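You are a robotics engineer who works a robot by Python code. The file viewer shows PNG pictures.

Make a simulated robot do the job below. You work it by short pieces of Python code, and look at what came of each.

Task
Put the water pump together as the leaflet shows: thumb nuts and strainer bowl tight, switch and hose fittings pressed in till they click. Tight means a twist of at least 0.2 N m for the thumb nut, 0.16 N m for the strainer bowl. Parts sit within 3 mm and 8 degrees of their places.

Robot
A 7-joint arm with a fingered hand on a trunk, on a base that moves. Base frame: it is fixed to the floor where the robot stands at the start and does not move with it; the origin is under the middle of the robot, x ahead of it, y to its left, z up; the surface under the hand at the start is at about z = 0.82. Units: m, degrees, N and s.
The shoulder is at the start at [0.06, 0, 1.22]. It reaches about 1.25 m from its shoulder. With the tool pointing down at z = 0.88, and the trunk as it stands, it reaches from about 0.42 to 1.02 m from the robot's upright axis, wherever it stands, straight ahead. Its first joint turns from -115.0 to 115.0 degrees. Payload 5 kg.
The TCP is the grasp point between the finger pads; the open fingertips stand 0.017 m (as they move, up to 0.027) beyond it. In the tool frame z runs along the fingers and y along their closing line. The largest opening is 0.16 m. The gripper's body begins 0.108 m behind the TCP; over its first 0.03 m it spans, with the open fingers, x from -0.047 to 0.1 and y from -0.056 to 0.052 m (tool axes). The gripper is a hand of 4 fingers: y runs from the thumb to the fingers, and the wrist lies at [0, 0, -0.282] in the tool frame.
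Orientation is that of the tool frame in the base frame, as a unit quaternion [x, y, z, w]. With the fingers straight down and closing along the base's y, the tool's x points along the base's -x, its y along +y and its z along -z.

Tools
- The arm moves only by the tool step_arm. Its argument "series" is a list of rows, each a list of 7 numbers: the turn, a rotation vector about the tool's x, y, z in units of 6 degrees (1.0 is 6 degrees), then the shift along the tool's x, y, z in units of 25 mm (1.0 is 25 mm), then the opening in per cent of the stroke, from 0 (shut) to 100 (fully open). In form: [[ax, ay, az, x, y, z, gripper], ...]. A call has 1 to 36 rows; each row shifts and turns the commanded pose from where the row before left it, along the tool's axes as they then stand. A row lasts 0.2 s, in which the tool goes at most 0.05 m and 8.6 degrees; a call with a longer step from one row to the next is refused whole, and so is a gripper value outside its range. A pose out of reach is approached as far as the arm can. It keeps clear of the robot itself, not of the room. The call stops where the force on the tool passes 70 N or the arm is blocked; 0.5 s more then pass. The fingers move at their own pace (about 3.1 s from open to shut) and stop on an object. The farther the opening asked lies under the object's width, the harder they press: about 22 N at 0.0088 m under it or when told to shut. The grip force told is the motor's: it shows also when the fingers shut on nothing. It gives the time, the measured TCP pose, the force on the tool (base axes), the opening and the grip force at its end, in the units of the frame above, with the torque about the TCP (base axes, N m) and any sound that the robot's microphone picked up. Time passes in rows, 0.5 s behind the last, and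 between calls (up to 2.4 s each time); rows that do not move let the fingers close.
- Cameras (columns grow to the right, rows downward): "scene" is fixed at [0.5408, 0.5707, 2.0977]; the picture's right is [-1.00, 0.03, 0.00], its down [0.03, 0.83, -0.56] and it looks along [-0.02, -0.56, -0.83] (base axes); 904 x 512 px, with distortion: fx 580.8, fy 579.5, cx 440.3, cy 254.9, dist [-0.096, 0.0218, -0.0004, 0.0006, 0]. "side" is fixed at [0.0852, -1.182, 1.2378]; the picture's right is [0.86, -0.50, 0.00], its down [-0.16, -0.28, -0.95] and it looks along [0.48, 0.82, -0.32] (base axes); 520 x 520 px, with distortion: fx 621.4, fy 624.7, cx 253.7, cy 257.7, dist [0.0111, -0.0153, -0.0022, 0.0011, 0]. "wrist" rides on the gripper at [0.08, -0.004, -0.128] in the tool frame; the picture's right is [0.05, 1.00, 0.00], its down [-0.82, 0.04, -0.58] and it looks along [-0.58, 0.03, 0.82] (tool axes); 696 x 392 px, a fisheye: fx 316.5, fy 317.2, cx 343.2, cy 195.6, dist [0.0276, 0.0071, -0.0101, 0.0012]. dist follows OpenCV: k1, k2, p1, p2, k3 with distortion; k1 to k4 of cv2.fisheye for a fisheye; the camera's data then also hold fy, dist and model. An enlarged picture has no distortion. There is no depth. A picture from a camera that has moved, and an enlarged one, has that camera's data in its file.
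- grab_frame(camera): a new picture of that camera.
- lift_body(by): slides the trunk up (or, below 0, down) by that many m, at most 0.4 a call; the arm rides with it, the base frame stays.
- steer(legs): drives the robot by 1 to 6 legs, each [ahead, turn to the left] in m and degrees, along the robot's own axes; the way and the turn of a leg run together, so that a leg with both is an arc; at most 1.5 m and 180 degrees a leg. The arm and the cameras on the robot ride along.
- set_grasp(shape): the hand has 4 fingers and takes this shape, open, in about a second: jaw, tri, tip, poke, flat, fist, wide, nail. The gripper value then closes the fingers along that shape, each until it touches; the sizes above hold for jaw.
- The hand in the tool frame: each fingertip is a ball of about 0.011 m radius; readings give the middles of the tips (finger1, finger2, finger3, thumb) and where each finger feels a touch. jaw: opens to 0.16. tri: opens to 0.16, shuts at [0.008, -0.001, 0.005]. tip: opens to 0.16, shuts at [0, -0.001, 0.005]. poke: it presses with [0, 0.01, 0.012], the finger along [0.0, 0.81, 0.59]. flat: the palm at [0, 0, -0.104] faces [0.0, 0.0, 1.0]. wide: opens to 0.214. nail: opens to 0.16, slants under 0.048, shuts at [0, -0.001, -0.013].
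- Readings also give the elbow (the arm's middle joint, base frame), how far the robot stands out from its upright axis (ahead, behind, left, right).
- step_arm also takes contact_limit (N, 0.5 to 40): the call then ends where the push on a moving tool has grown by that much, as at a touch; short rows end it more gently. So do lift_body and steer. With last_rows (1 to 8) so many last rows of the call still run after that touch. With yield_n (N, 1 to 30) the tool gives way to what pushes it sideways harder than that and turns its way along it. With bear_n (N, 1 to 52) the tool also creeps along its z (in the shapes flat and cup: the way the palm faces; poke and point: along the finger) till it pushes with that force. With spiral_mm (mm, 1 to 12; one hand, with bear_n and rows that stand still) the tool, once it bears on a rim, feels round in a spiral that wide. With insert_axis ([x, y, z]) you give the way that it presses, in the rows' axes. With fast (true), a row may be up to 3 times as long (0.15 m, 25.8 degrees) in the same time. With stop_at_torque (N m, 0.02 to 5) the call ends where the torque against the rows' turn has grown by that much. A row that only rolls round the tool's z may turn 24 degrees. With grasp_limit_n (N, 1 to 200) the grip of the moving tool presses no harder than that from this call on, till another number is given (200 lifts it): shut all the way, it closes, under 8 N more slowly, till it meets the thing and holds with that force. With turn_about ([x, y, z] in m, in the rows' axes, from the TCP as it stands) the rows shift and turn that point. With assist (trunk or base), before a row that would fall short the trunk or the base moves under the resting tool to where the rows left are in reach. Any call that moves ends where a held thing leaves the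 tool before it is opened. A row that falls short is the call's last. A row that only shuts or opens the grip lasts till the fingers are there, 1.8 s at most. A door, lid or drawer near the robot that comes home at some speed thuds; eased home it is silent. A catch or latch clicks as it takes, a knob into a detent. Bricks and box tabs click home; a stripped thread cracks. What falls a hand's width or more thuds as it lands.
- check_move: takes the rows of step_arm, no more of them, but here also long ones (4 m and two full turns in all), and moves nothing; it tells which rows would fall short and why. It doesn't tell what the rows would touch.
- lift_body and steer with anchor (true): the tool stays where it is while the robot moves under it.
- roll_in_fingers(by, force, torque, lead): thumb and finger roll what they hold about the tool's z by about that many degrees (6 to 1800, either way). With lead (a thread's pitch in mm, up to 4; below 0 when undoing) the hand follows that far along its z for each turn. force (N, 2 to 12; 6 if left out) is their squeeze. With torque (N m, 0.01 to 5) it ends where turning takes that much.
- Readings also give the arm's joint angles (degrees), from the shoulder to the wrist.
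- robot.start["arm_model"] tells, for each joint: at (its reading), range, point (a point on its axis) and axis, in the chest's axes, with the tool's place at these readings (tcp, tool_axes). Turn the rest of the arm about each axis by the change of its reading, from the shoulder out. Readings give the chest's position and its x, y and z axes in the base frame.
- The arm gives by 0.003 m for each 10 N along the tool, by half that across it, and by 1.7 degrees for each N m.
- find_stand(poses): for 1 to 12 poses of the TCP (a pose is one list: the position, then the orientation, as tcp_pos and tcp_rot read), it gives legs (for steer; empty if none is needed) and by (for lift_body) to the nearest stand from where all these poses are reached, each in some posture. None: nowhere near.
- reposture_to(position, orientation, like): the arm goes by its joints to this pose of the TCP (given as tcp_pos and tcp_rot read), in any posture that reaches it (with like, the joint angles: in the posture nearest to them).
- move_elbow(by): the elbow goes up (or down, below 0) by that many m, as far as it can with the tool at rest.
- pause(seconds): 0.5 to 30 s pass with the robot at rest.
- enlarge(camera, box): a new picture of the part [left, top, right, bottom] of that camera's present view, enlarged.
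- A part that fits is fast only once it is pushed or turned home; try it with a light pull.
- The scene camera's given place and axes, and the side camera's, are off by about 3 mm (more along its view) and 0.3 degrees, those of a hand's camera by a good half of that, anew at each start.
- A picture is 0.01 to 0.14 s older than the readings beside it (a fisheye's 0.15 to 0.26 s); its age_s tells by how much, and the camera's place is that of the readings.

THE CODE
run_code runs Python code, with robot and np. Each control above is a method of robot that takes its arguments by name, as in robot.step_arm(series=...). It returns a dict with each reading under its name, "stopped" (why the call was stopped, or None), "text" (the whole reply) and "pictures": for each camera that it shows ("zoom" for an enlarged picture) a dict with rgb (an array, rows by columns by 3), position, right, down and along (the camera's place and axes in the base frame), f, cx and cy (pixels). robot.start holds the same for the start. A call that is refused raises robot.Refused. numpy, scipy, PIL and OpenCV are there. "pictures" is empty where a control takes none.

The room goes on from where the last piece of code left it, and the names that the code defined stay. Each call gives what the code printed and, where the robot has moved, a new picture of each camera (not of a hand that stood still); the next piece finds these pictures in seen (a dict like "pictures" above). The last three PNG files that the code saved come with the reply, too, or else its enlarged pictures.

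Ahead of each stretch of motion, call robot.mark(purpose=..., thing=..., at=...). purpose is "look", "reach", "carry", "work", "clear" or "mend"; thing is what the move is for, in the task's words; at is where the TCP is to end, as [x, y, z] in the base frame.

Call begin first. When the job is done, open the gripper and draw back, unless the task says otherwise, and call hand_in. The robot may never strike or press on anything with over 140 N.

Request:
begin()

```text
The code runs in /workdir/runs/start0.
clock: 0.0
tcp_pos: [0.448, -0.4578, 1.1957]
tcp_rot: [0.0, 1.0, -0.001, 0.0]
force: [0.5, 0.2, 0.4]
ft_torque: [0.04, 0.0, -0.02]
grip_width: 0.1599
finger_force: 0.1
shape: jaw
fingertips: [[0.03, 0.0893, 0.0068], [0.0, 0.0896, 0.0072], [-0.0293, 0.0904, 0.0075], [0.0003, -0.0933, 0.0039]]
joint angles: [65.8, 17.8, 19.5, 105.1, -7.0, 58.2, -133.5]
elbow: [0.1529, -0.168, 1.6814]
trunk travel left (down, up): [-0.575, 0.415]
robot x, y, heading: [-0.0013, -0.0015, -0.2]
stands out: [0.516, 0.31, 0.35, 0.567]
chest position: [-0.0001, -0.0008, 1.2204]
chest axes: [[1.0, 0.0, 0.0], [0.0, 1.0, 0.0001], [0.0, -0.0001, 1.0]]
at 0 s; pictures: scene, wrist, side
```

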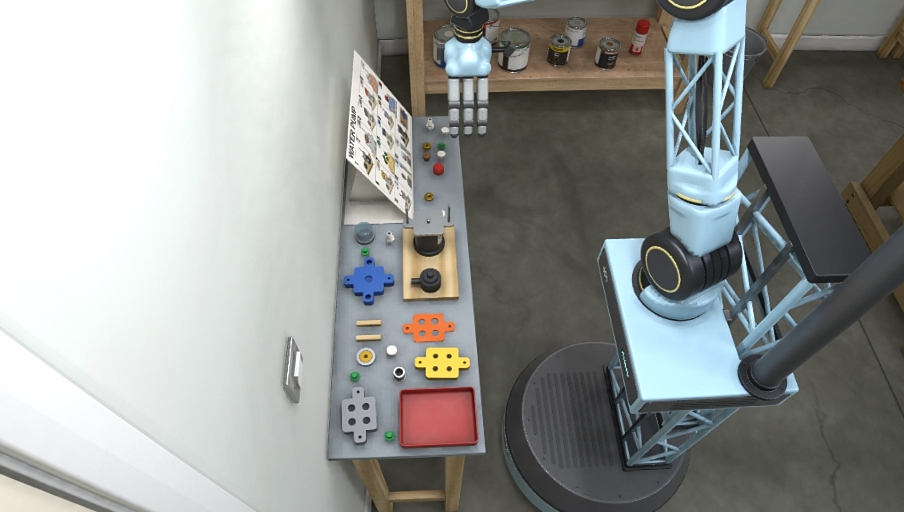

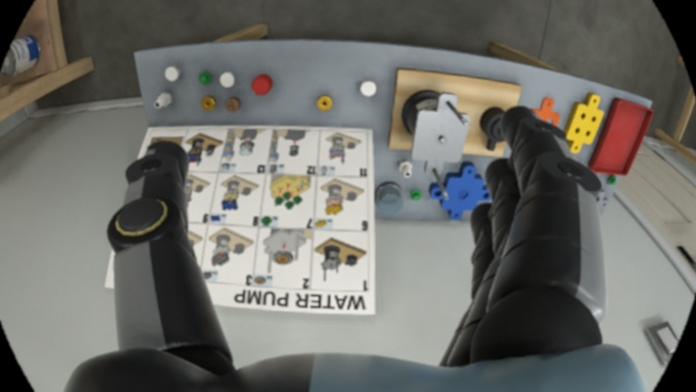

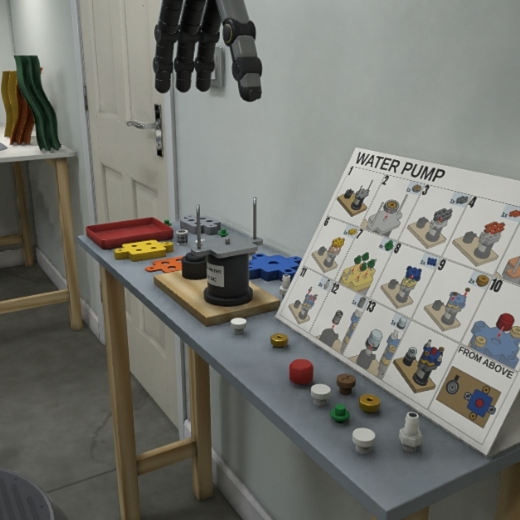

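```python
import numpy as np
from PIL import Image
print(robot.start.keys())
print(robot.start['arm_model'])
for k,v in robot.start['pictures'].items():
    print(k,{a:(b if a!='rgb' else b.shape) for a,b in v.items()})
r=robot.enlarge(camera='side',box=[270,140,520,460])
print(r['text'])
print({a:(b if a!='rgb' else b.shape) for a,b in r['pictures']['zoom'].items()})
r=robot.enlarge(camera='wrist',box=[100,110,390,320])
r=robot.enlarge(camera='scene',box=[320,40,500,470])
```

```text
dict_keys(['stopped', 'text', 'clock', 'tcp_pos', 'tcp_rot', 'force', 'ft_torque', 'grip_width', 'finger_force', 'shape', 'fingertips', 'joint angles', 'elbow', 'trunk travel left (down, up)', 'robot x, y, heading', 'stands out', 'chest position', 'chest axes', 'pictures', 'arm_model'])
{'at': [65.77, 17.84, 19.5, 105.08, -7.02, 58.15, -133.48], 'range': [[-112.0, 112.0], [-18.0, 155.0], [-147.0, 147.0], [2.0, 147.0], [-164.0, 164.0], [-115.0, 115.0], [-172.0, 172.0]], 'point': [[0.06, 0.0001, -0.0999], [0.06, 0.0001, 0.0001], [0.0788, -0.0417, 0.1426], [0.1518, -0.1687, 0.4628], [0.2555, -0.2743, 0.4217], [0.4488, -0.4576, 0.2568], [0.4488, -0.4578, 0.1868]], 'axis': [[0.0, -0.0001, -1.0], [0.9119, 0.4105, 0.0], [0.1257, -0.2792, 0.952], [0.7291, 0.6767, 0.1022], [0.6169, -0.5852, -0.5263], [0.6875, 0.7262, -0.0017], [-0.0001, -0.0024, -1.0]], 'slides': [False, False, False, False, False, False, False], 'tcp': [0.4488, -0.4583, -0.025], 'tool_axes': [[-1.0, -0.0009, 0.0001], [-0.0009, 1.0, -0.0024], [-0.0001, -0.0024, -1.0]]}
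scene {'position': array([0.5408, 0.5707, 2.0977]), 'right': array([-0.9995,  0.0324,  0.    ]), 'down': array([ 0.0268,  0.8273, -0.5611]), 'along': array([-0.0182, -0.5608, -0.8277]), 'f': 580.8, 'cx': 440.3, 'cy': 254.9, 'fy': 579.5, 'dist': array([-0.096 ,  0.0218, -0.0004,  0.0006,  0.    ]), 'model': 'radial', 'age_s': 0.03, 'rgb': (512, 904, 3)}
wrist {'position': array([ 0.3689, -0.4617,  1.3226]), 'right': array([-0.0525,  0.9986, -0.0034]), 'down': array([0.8157, 0.0449, 0.5767]), 'along': array([ 0.5761,  0.0275, -0.8169]), 'f': 316.5, 'cx': 343.2, 'cy': 195.6, 'fy': 317.2, 'dist': array([ 0.0276,  0.0071, -0.0101,  0.0012]), 'model': 'fisheye', 'age_s': 0.232, 'rgb': (392, 696, 3)}
side {'position': array([ 0.0852, -1.182 ,  1.2378]), 'right': array([ 0.8635, -0.5044,  0.    ]), 'down': array([-0.1607, -0.2751, -0.9479]), 'along': array([ 0.4781,  0.8185, -0.3186]), 'f': 621.4, 'cx': 253.7, 'cy': 257.7, 'fy': 624.7, 'dist': array([ 0.0111, -0.0153, -0.0022,  0.0011,  0.    ]), 'model': 'radial', 'age_s': 0.033, 'rgb': (520, 520, 3)}
1.63 times; it has an f, cx and cy of its own
{'position': array([ 0.0852, -1.182 ,  1.2378]), 'right': array([ 0.8635, -0.5044,  0.    ]), 'down': array([-0.1607, -0.2751, -0.9479]), 'along': array([ 0.4781,  0.8185, -0.3186]), 'f': 1015.0, 'cx': 81.6, 'cy': 190.8, 'age_s': 0.033, 'rgb': (520, 520, 3)}
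at 0 s; pictures: 002_zoom.png, 003_zoom.png, 004_zoom.png
```

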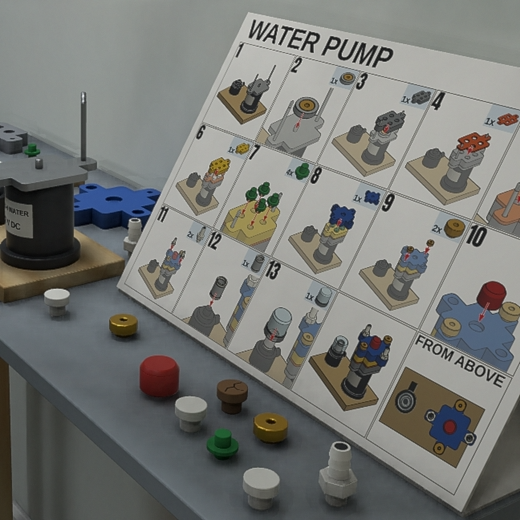

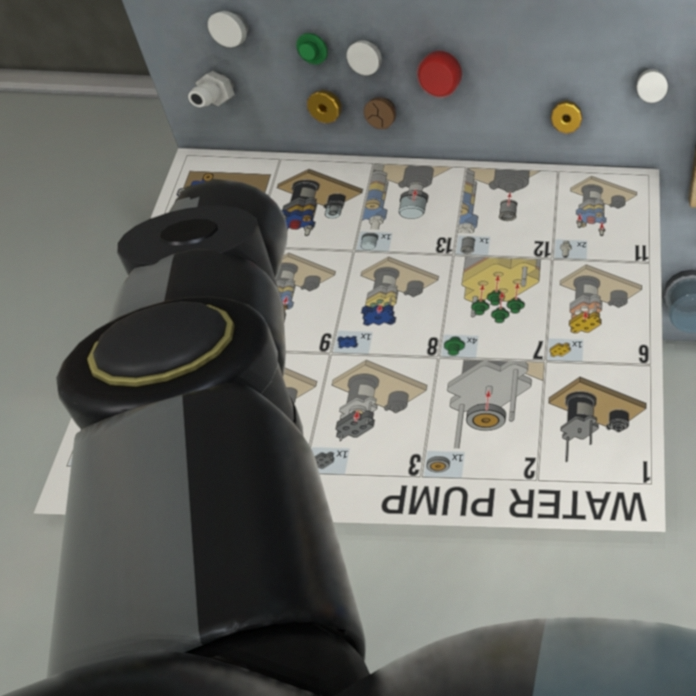

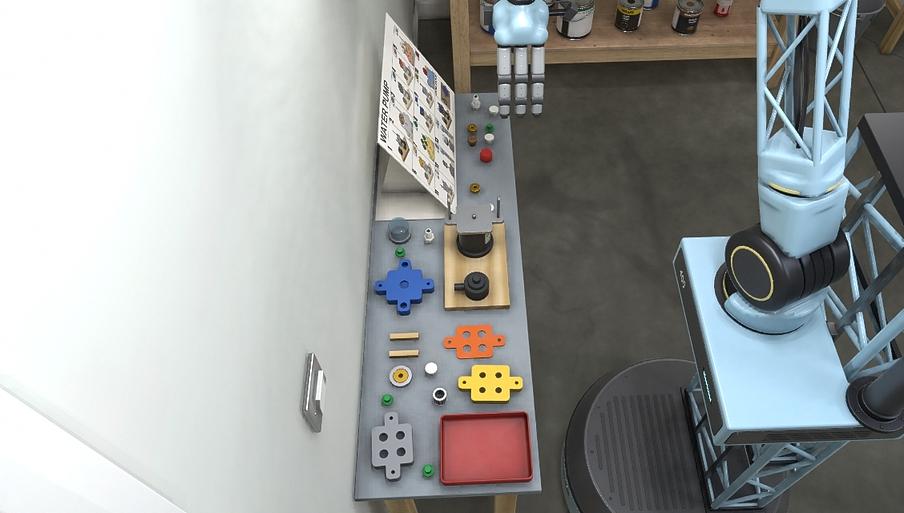

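```python
import cv2
def zoom(cam,box):
    return robot.enlarge(camera=cam,box=[int(b) for b in box])['pictures']['zoom']
def save(name,arr): Image.fromarray(arr).save(name)
def grid(ims,n):
    rows=[]
    while len(ims)%n: ims=ims+[np.zeros_like(ims[0])]
    for i in range(0,len(ims),n): rows.append(np.hstack(ims[i:i+n]))
    return np.vstack(rows)
a=[zoom('side',b)['rgb'] for b in ([325,160,415,250],[400,180,490,270],[440,190,520,270],[305,215,395,305])]
save('a.png',grid(a,2))
a=[zoom('side',b)['rgb'] for b in ([375,235,475,335],[440,265,520,365],[280,270,380,370],[345,295,455,405])]
save('b.png',grid(a,2))
a=[zoom('side',b)['rgb'] for b in ([420,340,520,450],[385,315,465,400])]
save('c.png',grid(a,2))
```

```text
at 0 s; pictures: a.png, b.png, c.png
```

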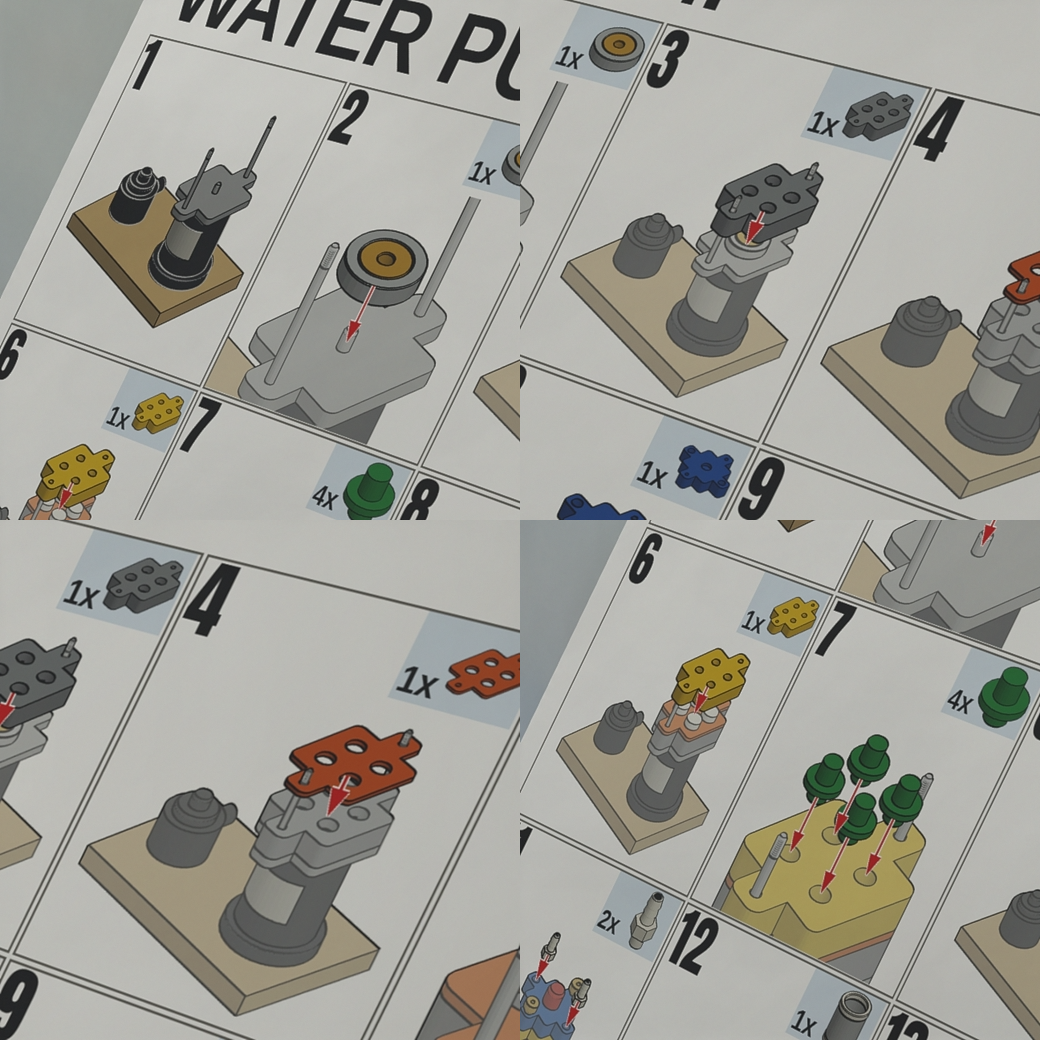

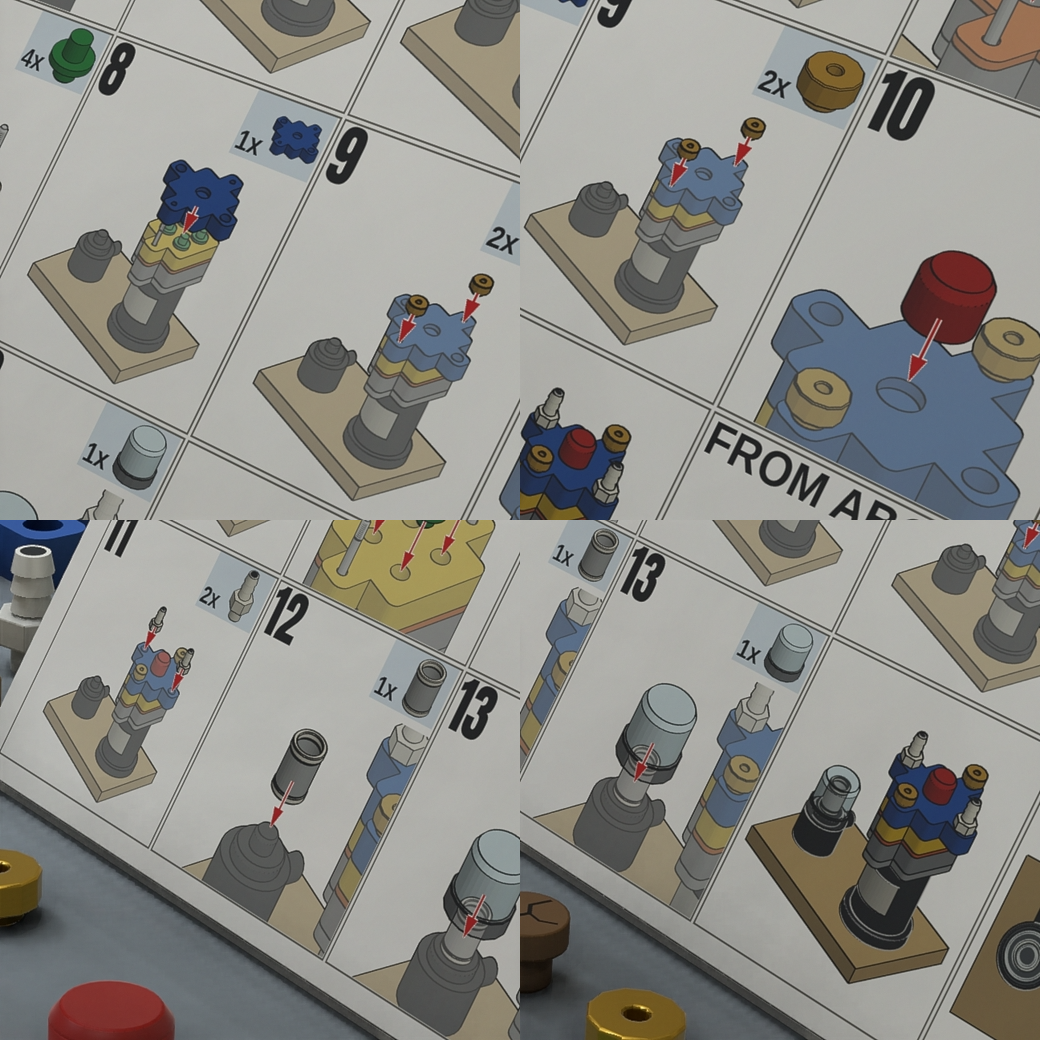

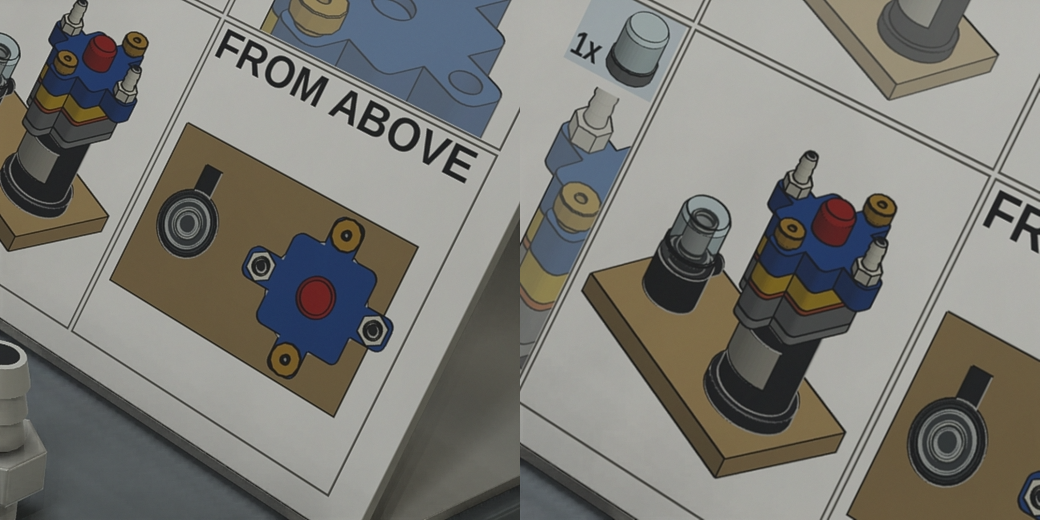

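```python
a=zoom('scene',[330,45,430,135])['rgb']; save('a.png',a)
a=zoom('scene',[330,215,470,310])['rgb']; save('b.png',a)
a=zoom('scene',[330,305,490,455])['rgb']; save('c.png',a)
```

```text
at 0 s; pictures: a.png, b.png, c.png
```

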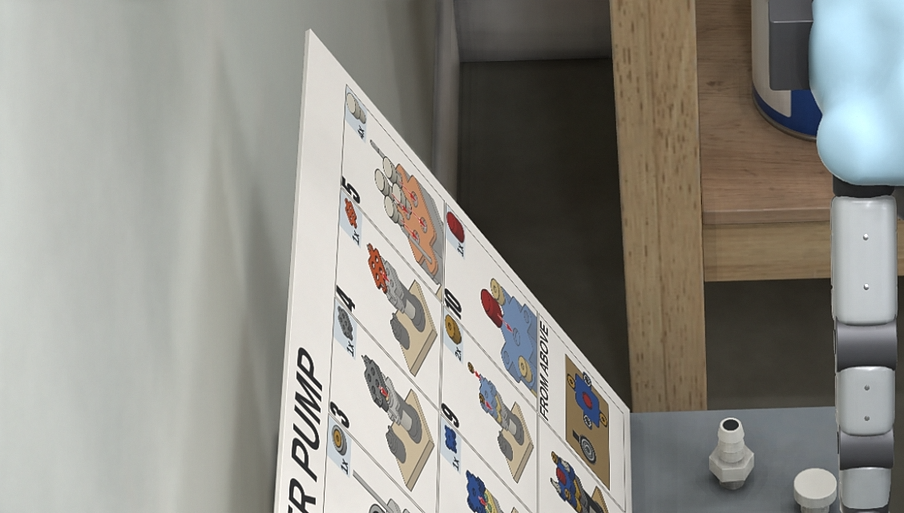

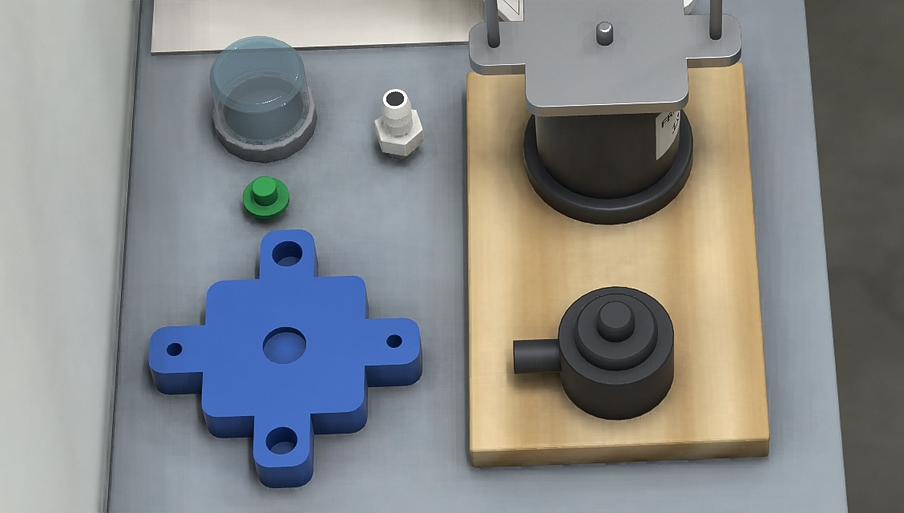

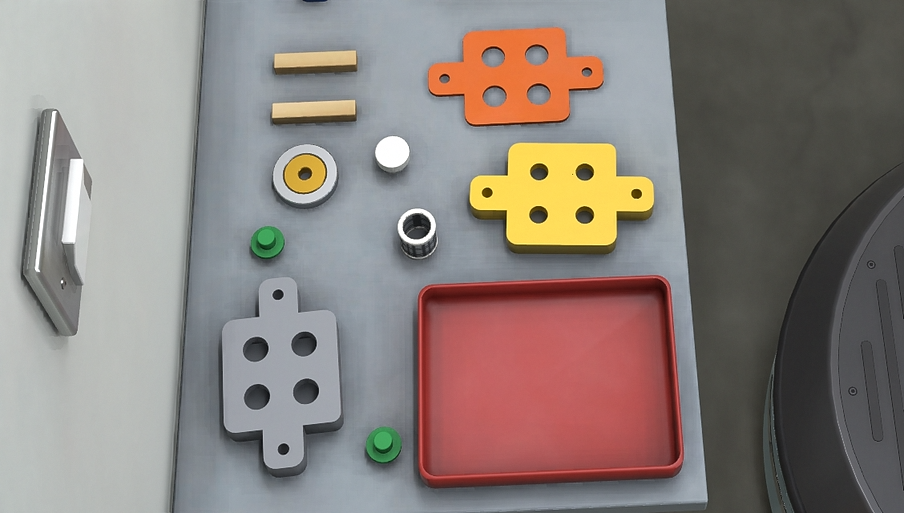

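```python
z=zoom('scene',[340,55,400,110]); a=z['rgb']; print(a.shape)
save('a0.png',a)
b=cv2.resize(np.rot90(a,-1)[:, :].copy(),None,fx=1,fy=1)
b=b[250:650]
save('a.png',cv2.resize(b,None,fx=1.6,fy=3,interpolation=cv2.INTER_CUBIC))
a=[zoom('side',b)['rgb'] for b in ([280,350,370,440],[340,380,430,470],[215,290,305,380],[145,190,265,310])]
save('b.png',grid(a,2))
a=[zoom('side',b)['rgb'] for b in ([80,200,170,290],[150,195,240,285],[220,225,310,315],[180,190,270,280])]
save('c.png',grid(a,2))
```

```text
(513, 904, 3)
at 0 s; pictures: a.png, b.png, c.png
```

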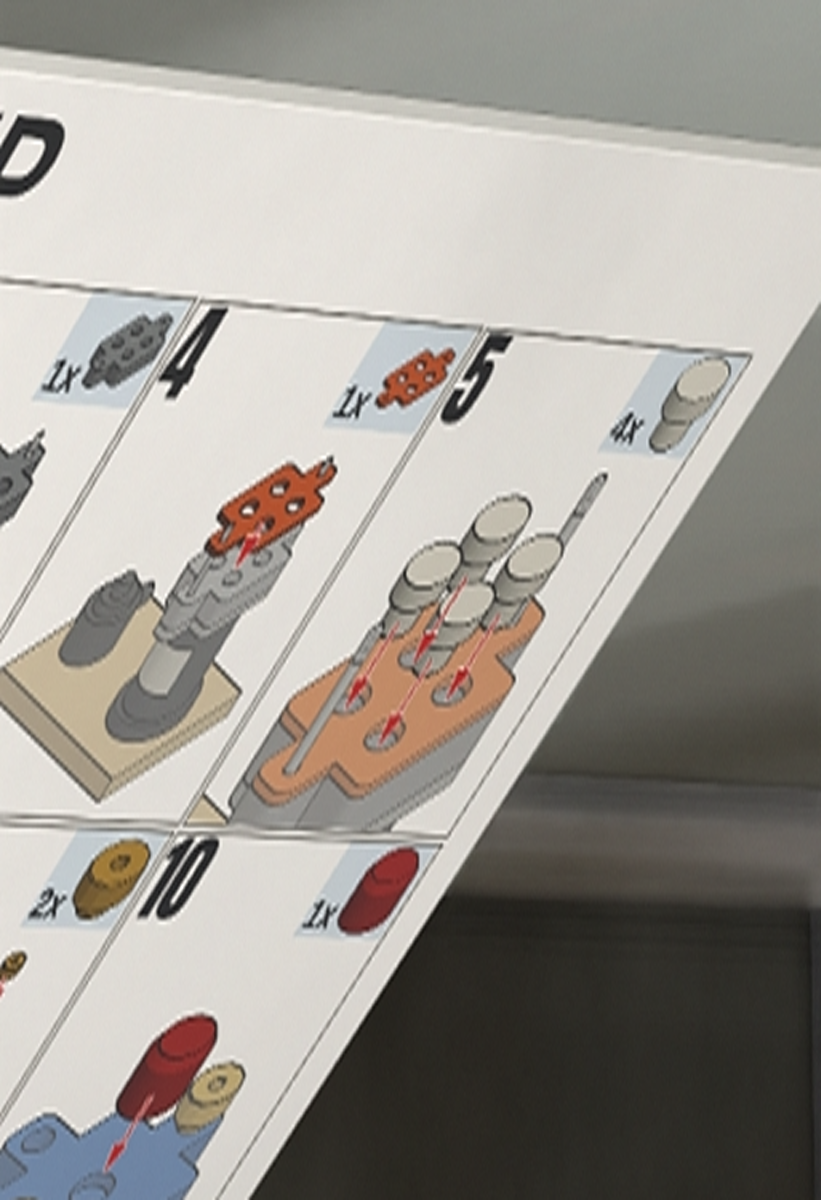

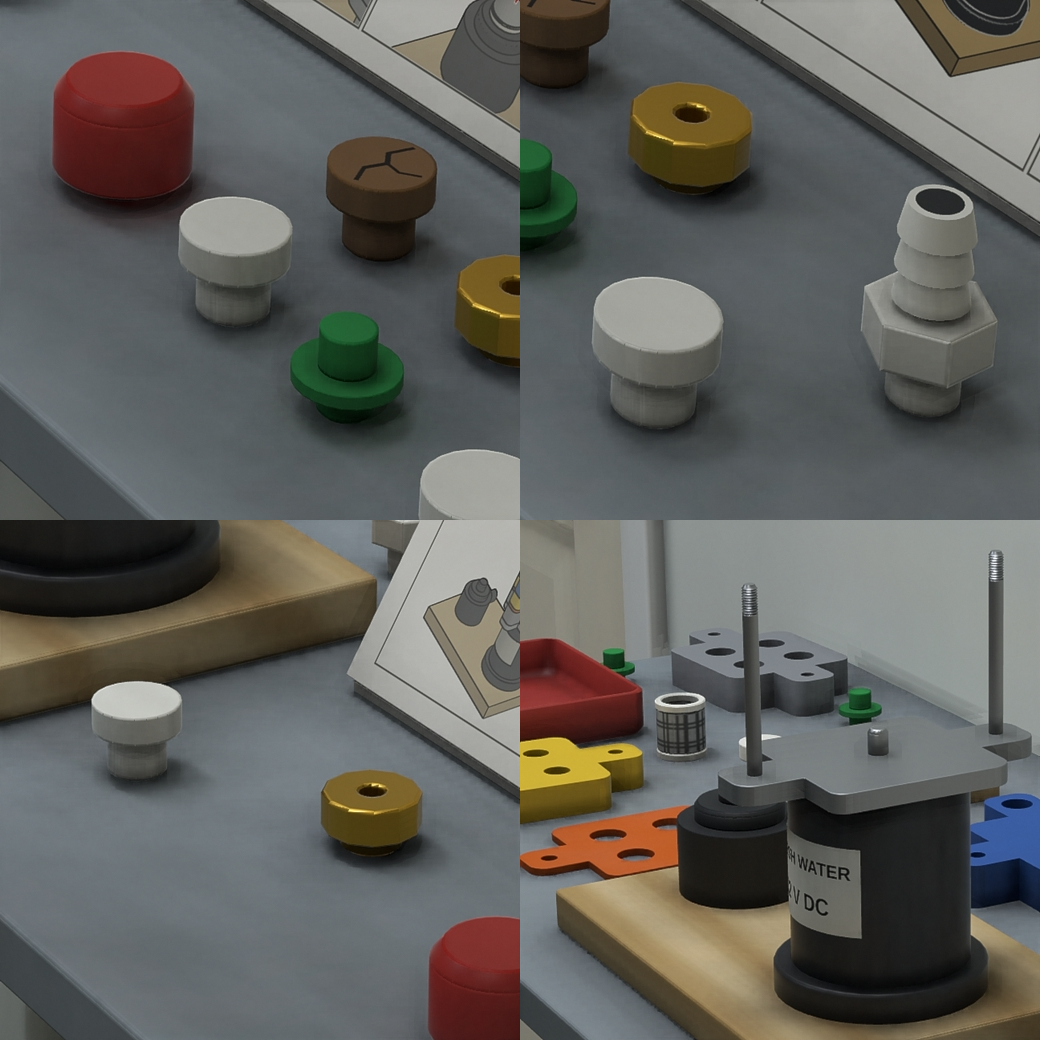

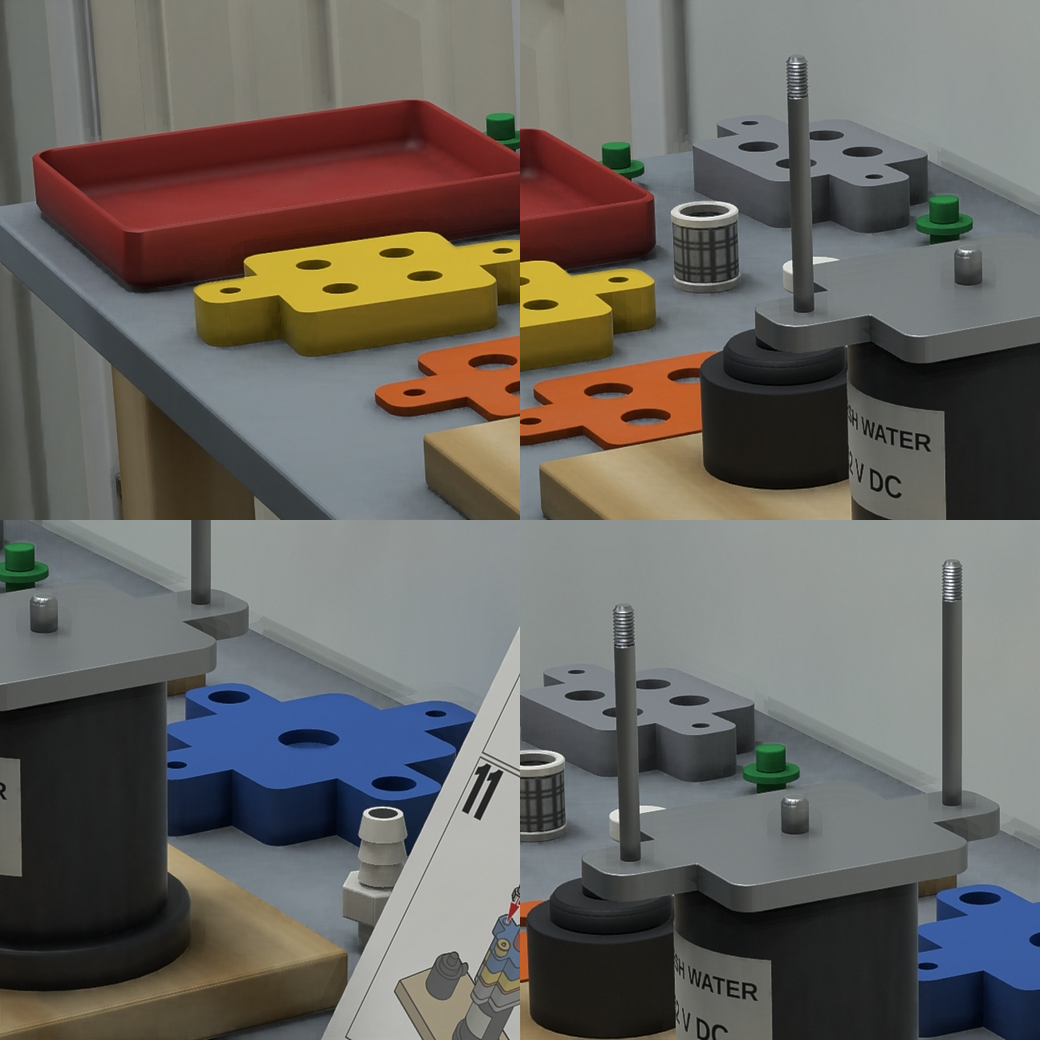

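```python
from scipy.spatial.transform import Rotation as Rot
from scipy.optimize import least_squares
def camR(p): return np.array([p['right'],p['down'],p['along']],float)
def proj(p,P):
    P=np.atleast_2d(np.array(P,float)); c=(P-p['position'])@camR(p).T
    fx=p['f']; fy=p.get('fy',fx); m=p.get('model')
    if m=='fisheye':
        r=np.hypot(c[:,0],c[:,1]); th=np.arctan2(r,c[:,2]); k=p['dist']
        td=th*(1+k[0]*th**2+k[1]*th**4+k[2]*th**6+k[3]*th**8)
        x=c[:,0]/np.maximum(r,1e-12)*td; y=c[:,1]/np.maximum(r,1e-12)*td
    else:
        x=c[:,0]/c[:,2]; y=c[:,1]/c[:,2]
        if m=='radial':
            k1,k2,p1,p2,k3=p['dist']; r2=x*x+y*y; s=1+k1*r2+k2*r2**2+k3*r2**3
            x,y=x*s+2*p1*x*y+p2*(r2+2*x*x), y*s+p1*(r2+2*y*y)+2*p2*x*y
    return np.stack([fx*x+p['cx'],fy*y+p['cy']],1)
def ray(p,u,v):
    fx=p['f']; fy=p.get('fy',fx); m=p.get('model')
    x=(u-p['cx'])/fx; y=(v-p['cy'])/fy
    if m=='fisheye':
        td=np.hypot(x,y); k=p['dist']; th=td
        for i in range(20): th=td/(1+k[0]*th**2+k[1]*th**4+k[2]*th**6+k[3]*th**8)
        d=np.array([x/max(td,1e-12)*np.sin(th),y/max(td,1e-12)*np.sin(th),np.cos(th)])
    else:
        if m=='radial':
            x,y=cv2.undistortPoints(np.array([[[x,y]]],float),np.eye(3),np.array(p['dist']))[0,0]
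        d=np.array([x,y,1.0])
    d=camR(p).T@d
    return np.array(p['position'],float),d/np.linalg.norm(d)
def onz(p,u,v,z):
    o,d=ray(p,u,v); return o+d*(z-o[2])/d[2]
def tri(*rays):
    A=np.zeros((3,3));b=np.zeros(3)
    for o,d in rays:
        M=np.eye(3)-np.outer(d,d);A+=M;b+=M@o
    P=np.linalg.solve(A,b)
    return P,[float(np.linalg.norm(np.cross(P-o,d))) for o,d in rays]
np.set_printoptions(precision=4,suppress=True,linewidth=150)
S=robot.start['pictures']
sc,sd,wr=S['scene'],S['side'],S['wrist']
for n,a,b,c in [('red',(438.5,167.5),(301,365),(262,84)),('nut1',(429,195.5),(279,337),(325,103)),('nut2',(427,145),(369.5,400),(208,103)),('pistonA',(446,129),(363.5,435),(171,73)),('pistonB',(441.5,153),(321,389),(227,79.5)),('rodN',(449.5,206.5),(197.7,205),(447,99)),('rodF',(407.5,207),(254.7,197),(433,168)),('shaft',(428.4,220),(227.5,238.5),(441.5,139))]:
    print(n,tri(ray(sc,*a),ray(sd,*b)),tri(ray(sc,*a),ray(sd,*b),ray(wr,*c)))
for n,a in [('tablecorner near L',(485,451)),('far L',(328,458)),('far R',(412,117)),('near R',(458,117)),('cam',(366,356)),('grey',(359,413)),('orange',(429,327)),('yellow',(442,362)),('blue',(369,279)),('bowl',(364,235)),('fit',(390,240)),('screen',(399,373)),('g1',(365,252)),('g2',(355,377)),('g3',(389,436)),('p',(391,351))]:
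    print(n,onz(sc,*a,0.83))
```

```text
red (array([ 0.5074, -0.5846,  0.8454]), [0.0013046133065515442, 0.001304613306551446]) (array([ 0.5054, -0.5843,  0.8447]), [0.003420970462060054, 0.0008261442789060754, 0.004205032741283655])
nut1 (array([ 0.5368, -0.4858,  0.8374]), [0.0017699984099727327, 0.0017699984099724996]) (array([ 0.5357, -0.4851,  0.837 ]), [0.003195454707599937, 0.0003729818227057142, 0.002849952657792724])
nut2 (array([ 0.539 , -0.6854,  0.8368]), [0.0015986299376408665, 0.0015986299376407878]) (array([ 0.5379, -0.6843,  0.8359]), [0.003295796602698875, 0.0001194733607255976, 0.0033424358920197627])
pistonA (array([ 0.4792, -0.7454,  0.8438]), [0.0016384707761659394, 0.0016384707761659234]) (array([ 0.4792, -0.7435,  0.8428]), [0.0033077915564420127, 0.0006570487701486271, 0.00298412849687824])
pistonB (array([ 0.4965, -0.6443,  0.8434]), [0.0015394225245312727, 0.0015394225245313298]) (array([ 0.4958, -0.643 ,  0.8428]), [0.003037251389551015, 0.00038652504342444745, 0.002901813179769029])
rodN (array([ 0.4905, -0.3117,  1.0035]), [0.0006304790527356515, 0.000630479052735877]) (array([ 0.4796, -0.3313,  0.9946]), [0.01383492599579331, 0.014345642325626086, 0.017744282109555472])
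rodF (array([ 0.5927, -0.3135,  1.0044]), [0.0015945326273178282, 0.0015945326273177365]) (array([ 0.5794, -0.3308,  0.9925]), [0.014369991421628339, 0.017554281070970363, 0.02317719288678896])
shaft (array([ 0.5411, -0.3179,  0.943 ]), [0.0008129573080884963, 0.0008129573080883514]) (array([ 0.5395, -0.3197,  0.9419]), [0.002301867457530614, 0.0015664338999105756, 0.0027294615189732683])
tablecorner near L [0.4329 0.2289 0.83  ]
far L [0.7725 0.2345 0.83  ]
far R [ 0.5854 -0.8193  0.83  ]
near R [ 0.4399 -0.8144  0.83  ]
cam [ 0.6982 -0.0041  0.83  ]
grey [0.7092 0.1351 0.83  ]
orange [ 0.5473 -0.0766  0.83  ]
yellow [0.5188 0.0166 0.83  ]
blue [ 0.6985 -0.2192  0.83  ]
bowl [ 0.7171 -0.36    0.83  ]
fit [ 0.6464 -0.341   0.83  ]
screen [0.6198 0.0412 0.83  ]
g1 [ 0.7121 -0.304   0.83  ]
g2 [0.722  0.0484 0.83  ]
g3 [0.6411 0.1892 0.83  ]
p [ 0.6391 -0.0154  0.83  ]
at 0 s; pictures: none, as the robot has not moved
```

```python
SZ={'scene':(904,512),'side':(520,520),'wrist':(696,392)}
def curcam(cam):
    return CUR[cam]
CUR=dict(S)
def zat(cam,P,mag=6):
    p=CUR[cam]; u,v=proj(p,P)[0]; W,H=SZ[cam]
    if cam=='wrist': w=h=W/mag
    else: w,h=W/mag,H/mag
    l=int(round(np.clip(u-w/2,0,W-w))); t=int(round(np.clip(v-h/2,0,H-h)))
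    return robot.enlarge(camera=cam,box=[l,t,l+int(w),t+int(h)])['pictures']['zoom']
Z={}
Z['sc_pump']=zat('scene',[0.541,-0.315,0.96])
Z['sd_pump']=zat('side',[0.541,-0.315,0.97])
Z['wr_pump']=zat('wrist',[0.541,-0.315,0.96],5)
for k in Z: print(k,{a:(b if a!='rgb' else b.shape) for a,b in Z[k].items()})
save('a.png',Z['sc_pump']['rgb']);save('b.png',Z['wr_pump']['rgb'])
h1=zat('side',[0.448,-0.37,1.21]);h2=zat('side',[0.448,-0.55,1.21])
save('c.png',grid([Z['sd_pump']['rgb'],h1['rgb'],h2['rgb']],3))
```

```text
sc_pump {'position': array([0.5408, 0.5707, 2.0977]), 'right': array([-0.9995,  0.0324,  0.    ]), 'down': array([ 0.0268,  0.8273, -0.5611]), 'along': array([-0.0182, -0.5608, -0.8277]), 'f': 3483.6, 'cx': 526.3, 'cy': 488.1, 'age_s': 0.03, 'rgb': (513, 904, 3)}
sd_pump {'position': array([ 0.0852, -1.182 ,  1.2378]), 'right': array([ 0.8635, -0.5044,  0.    ]), 'down': array([-0.1607, -0.2751, -0.9479]), 'along': array([ 0.4781,  0.8185, -0.3186]), 'f': 3755.4, 'cx': 421.3, 'cy': 474.1, 'age_s': 0.033, 'rgb': (520, 520, 3)}
wr_pump {'position': array([ 0.3689, -0.4617,  1.3226]), 'right': array([-0.0525,  0.9986, -0.0034]), 'down': array([0.8157, 0.0449, 0.5767]), 'along': array([ 0.5761,  0.0275, -0.8169]), 'f': 1323.6, 'cx': -150.9, 'cy': 577.9, 'age_s': 0.232, 'rgb': (696, 696, 3)}
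at 0 s; pictures: a.png, b.png, c.png
```

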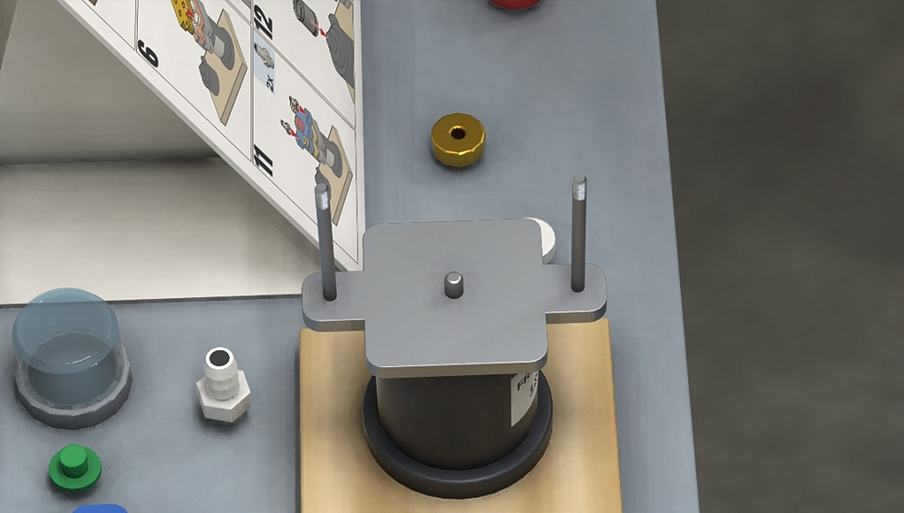

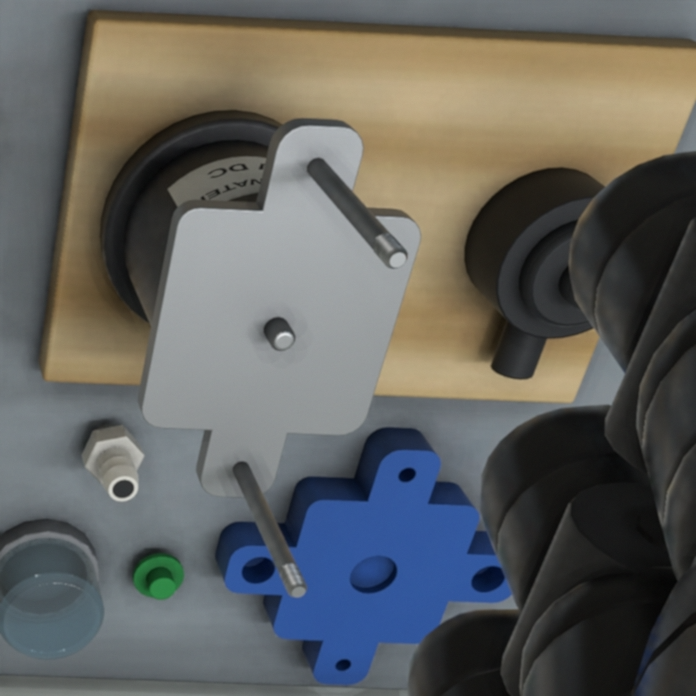

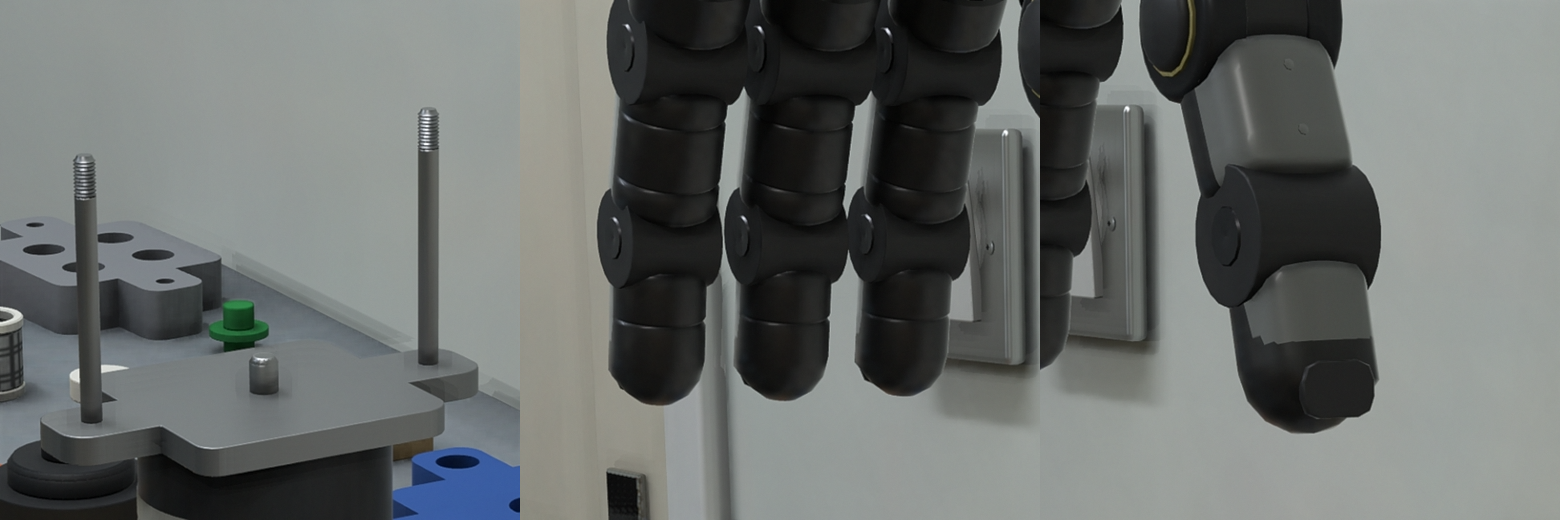

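```python
from scipy import ndimage as ndi
def sample(img,uv):
    return np.stack([ndi.map_coordinates(img[...,c],[uv[...,1],uv[...,0]],order=1,mode='nearest') for c in range(3)],-1)
def edges(pic,pts,nrm,srch,sig=1.0,prefer=0.5):
    img=pic.get('_f')
    if img is None:
        img=cv2.GaussianBlur(pic['rgb'].astype(np.float32),(0,0),sig); pic['_f']=img
    t=np.arange(-srch,srch+.01,0.25)
    uv=pts[:,None,:]+t[None,:,None]*nrm[:,None,:]
    v=sample(img,uv); g=np.linalg.norm(v[:,4:]-v[:,:-4],axis=2); tt=t[2:-2]
    gw=g*(1-prefer*(tt/srch)**2)
    i=gw.argmax(1); H,W=img.shape[:2]
    e=pts+tt[i][:,None]*nrm
    ok=(i>0)&(i<len(tt)-1)&(e[:,0]>2)&(e[:,1]>2)&(e[:,0]<W-3)&(e[:,1]<H-3)
    return e,g[np.arange(len(i)),i]*ok
def circ(P,r,n=72,a0=0,a1=360):
    a=np.radians(np.linspace(a0,a1,n,endpoint=False))
    return np.array(P,float)+np.stack([r*np.cos(a),r*np.sin(a),0*a],1)
def fitmodel(pics,fn,x0,srchs=(8,4,2.5),thr=3,fscale=0.7):
    # fn(x)-> (pts Nx3, tangent Nx3) or list per pic
    if isinstance(pics,dict): pics=[pics]
    x=np.array(x0,float)
    for s in srchs:
        obs=[]
        for j,pic in enumerate(pics):
            P,T=fn(x,j); uv=proj(pic,P); t=proj(pic,P+1e-4*T)-uv; t/=np.linalg.norm(t,axis=1)[:,None]+1e-12
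            n=np.stack([t[:,1],-t[:,0]],1); e,g=edges(pic,uv,n,s); w=np.clip((g-thr)/6,0,1)
            obs.append((e,n,w))
        def res(x):
            return np.concatenate([((proj(pic,fn(x,j)[0])-o[0])*o[1]).sum(1)*o[2] for j,(pic,o) in enumerate(zip(pics,obs))])
        r=least_squares(res,x,loss='cauchy',f_scale=max(fscale,s/5),x_scale=1e-3); x=r.x
    rr=res(x); ww=np.concatenate([o[2] for o in obs])
    q=float(np.mean((np.abs(rr)<1)&(ww>0.3)))
    return x,q
def ctan(P,C): d=P-C; return np.stack([-d[:,1],d[:,0],0*d[:,0]],1)/np.linalg.norm(d[:,:2],axis=1)[:,None]
def fitcirc(pic,P,r,fixr=False,srchs=(8,4,2.5),arc=(0,360),coarse=0):
    z=P[2]
    P=np.array(P,float)
    if coarse:
        img=cv2.GaussianBlur(pic['rgb'].astype(np.float32),(0,0),1.5)
        Q=circ(P,r,48,*arc); uv=proj(pic,Q); t=proj(pic,Q+1e-4*ctan(Q,P))-uv; t/=np.linalg.norm(t,axis=1)[:,None]; n=np.stack([t[:,1],-t[:,0]],1)
        o=np.stack(np.meshgrid(np.arange(-coarse,coarse+1),np.arange(-coarse,coarse+1)),-1).reshape(-1,1,2)
        g=np.linalg.norm(sample(img,uv+o+1.2*n)-sample(img,uv+o-1.2*n),axis=2)
        b=o[np.sqrt(np.minimum(g,40)).sum(1).argmax(),0]; P=onz(pic,*(proj(pic,P)[0]+b),z)
    def fn(x,j):
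        C=np.array([x[0],x[1],z]); Q=circ(C,r if fixr else x[2],72,*arc); return Q,ctan(Q,C)
    x,q=fitmodel(pic,fn,[P[0],P[1]]+([] if fixr else [r]),srchs)
    return np.array([x[0],x[1],z]),(r if fixr else x[2]),q
def draw(pic,curves,col=(255,0,255),img=None,dots=True):
    img=pic['rgb'].copy() if img is None else img
    for c in curves:
        uv=proj(pic,c)
        for u,v in uv:
            if np.isfinite(u) and abs(u)<5000 and abs(v)<5000: cv2.circle(img,(int(round(u*16)),int(round(v*16))),10,col,-1,cv2.LINE_AA,4)
    return img
def crop(img,uv,s,out=200):
    M=np.array([[out/s,0,out/2-uv[0]*out/s],[0,out/s,out/2-uv[1]*out/s]])
    return cv2.warpAffine(img,M,(out,out),flags=cv2.INTER_CUBIC)
# rough list: name, scene px, z, radius, cams
F={'pA':((446,129),.842,.0105,'dw'),'pB':((441.5,153),.842,.0105,'dw'),'brown':((427,155),.842,.0105,'dw'),'red':((438.5,167),.850,.012,'dw'),
'nut1':((429,195),.837,.0035,'dw'),'nut2':((427,145),.837,.0035,'dw'),'g4':((441,145),.842,.005,'dw'),'fitA':((430.4,119.8),.865,.004,'dw'),
'fitB':((389.5,232.5),.865,.004,'dw'),'g2':((354.7,374.5),.842,.005,'d'),'g3':((389.3,434),.842,.005,'d'),'screen':((399,370.5),.85,.0125,'d'),'blueC':((368.6,279),.845,.01,'dw'),'g1':((365.4,250),.842,.005,'w'),'pD':((391.3,350),.842,.0105,'')}
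tiles=[];OBS={}
for n,(px,z,r,cams) in F.items():
    P=onz(sc,*px,z); pic=zat('scene',P); C,rr,q=fitcirc(pic,P,r,coarse=12,srchs=(4,2.5)); OBS[n]={'scene':(pic,C,rr,q)}
    row=[crop(draw(pic,[circ(C,rr,24)]),proj(pic,C)[0],120,160)]
    for c,cam in (('d','side'),('w','wrist')):
        if c in cams:
            pic=zat(cam,C); C2,r2,q=fitcirc(pic,C,rr,coarse=26,srchs=(4,2.5)); OBS[n][cam]=(pic,C2,r2,q)
            row.append(crop(draw(pic,[circ(C2,r2,24)]),proj(pic,C2)[0],200 if c=='d' else 140,160))
        else: row.append(row[0]*0)
    tiles.append(np.hstack(row)); print(n,[(k,v[1],round(v[2],4),round(v[3],2)) for k,v in OBS[n].items()])
save('a.png',grid(tiles,3))
```

```text
pA [('scene', array([ 0.4838, -0.7454,  0.842 ]), np.float64(0.012), 1.0), ('side', array([ 0.48  , -0.7427,  0.842 ]), np.float64(0.0121), 0.96), ('wrist', array([ 0.4796, -0.7406,  0.842 ]), np.float64(0.0119), 1.0)]
pB [('scene', array([ 0.4988, -0.6449,  0.842 ]), np.float64(0.012), 1.0), ('side', array([ 0.4957, -0.6424,  0.842 ]), np.float64(0.0121), 0.97), ('wrist', array([ 0.4949, -0.6411,  0.842 ]), np.float64(0.0119), 1.0)]
brown [('scene', array([ 0.5406, -0.6311,  0.842 ]), np.float64(0.0102), 0.56), ('side', array([ 0.5389, -0.6355,  0.842 ]), np.float64(0.0104), 0.39), ('wrist', array([ 0.533 , -0.6305,  0.842 ]), np.float64(0.0096), 0.61)]
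red [('scene', array([ 0.5087, -0.5864,  0.85  ]), np.float64(0.013), 0.74), ('side', array([ 0.5038, -0.5882,  0.85  ]), np.float64(0.0126), 0.74), ('wrist', array([ 0.5047, -0.5843,  0.85  ]), np.float64(0.0131), 0.71)]
nut1 [('scene', array([ 0.5387, -0.4858,  0.837 ]), np.float64(0.0034), 1.0), ('side', array([ 0.5356, -0.4857,  0.837 ]), np.float64(0.0033), 0.99), ('wrist', array([ 0.5347, -0.4842,  0.837 ]), np.float64(0.0036), 1.0)]
nut2 [('scene', array([ 0.5412, -0.686 ,  0.837 ]), np.float64(0.0033), 1.0), ('side', array([ 0.5372, -0.6854,  0.837 ]), np.float64(0.0033), 0.94), ('wrist', array([ 0.5365, -0.6824,  0.837 ]), np.float64(0.0034), 1.0)]
g4 [('scene', array([ 0.4963, -0.6866,  0.842 ]), np.float64(0.006), 0.96), ('side', array([ 0.4919, -0.6863,  0.842 ]), np.float64(0.0061), 0.96), ('wrist', array([ 0.4922, -0.6832,  0.842 ]), np.float64(0.0062), 0.69)]
fitA [('scene', array([ 0.53  , -0.7689,  0.865 ]), np.float64(0.0043), 1.0), ('side', array([ 0.5257, -0.7668,  0.865 ]), np.float64(0.0044), 1.0), ('wrist', array([ 0.5251, -0.7639,  0.865 ]), np.float64(0.0042), 1.0)]
fitB [('scene', array([ 0.6462, -0.3379,  0.865 ]), np.float64(0.0044), 1.0), ('side', array([ 0.6441, -0.3372,  0.865 ]), np.float64(0.0043), 1.0), ('wrist', array([ 0.6414, -0.3383,  0.865 ]), np.float64(0.0043), 1.0)]
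g2 [('scene', array([0.7222, 0.0482, 0.842 ]), np.float64(0.0057), 1.0), ('side', array([0.7215, 0.0465, 0.842 ]), np.float64(0.0061), 0.99)]
g3 [('scene', array([0.6398, 0.1896, 0.842 ]), np.float64(0.0057), 1.0), ('side', array([0.64  , 0.1885, 0.842 ]), np.float64(0.006), 0.94)]
screen [('scene', array([0.6187, 0.0471, 0.85  ]), np.float64(0.0129), 1.0), ('side', array([0.6208, 0.0538, 0.85  ]), np.float64(0.0131), 1.0)]
blueC [('scene', array([ 0.6976, -0.2097,  0.845 ]), np.float64(0.0103), 1.0), ('side', array([ 0.6921, -0.2186,  0.845 ]), np.float64(0.0101), 0.99), ('wrist', array([ 0.691 , -0.2156,  0.845 ]), np.float64(0.0101), 1.0)]
g1 [('scene', array([ 0.7115, -0.3041,  0.842 ]), np.float64(0.006), 0.86), ('wrist', array([ 0.7059, -0.3056,  0.842 ]), np.float64(0.0059), 0.89)]
pD [('scene', array([ 0.6368, -0.0125,  0.842 ]), np.float64(0.0119), 1.0)]
at 0 s; pictures: a.png
```

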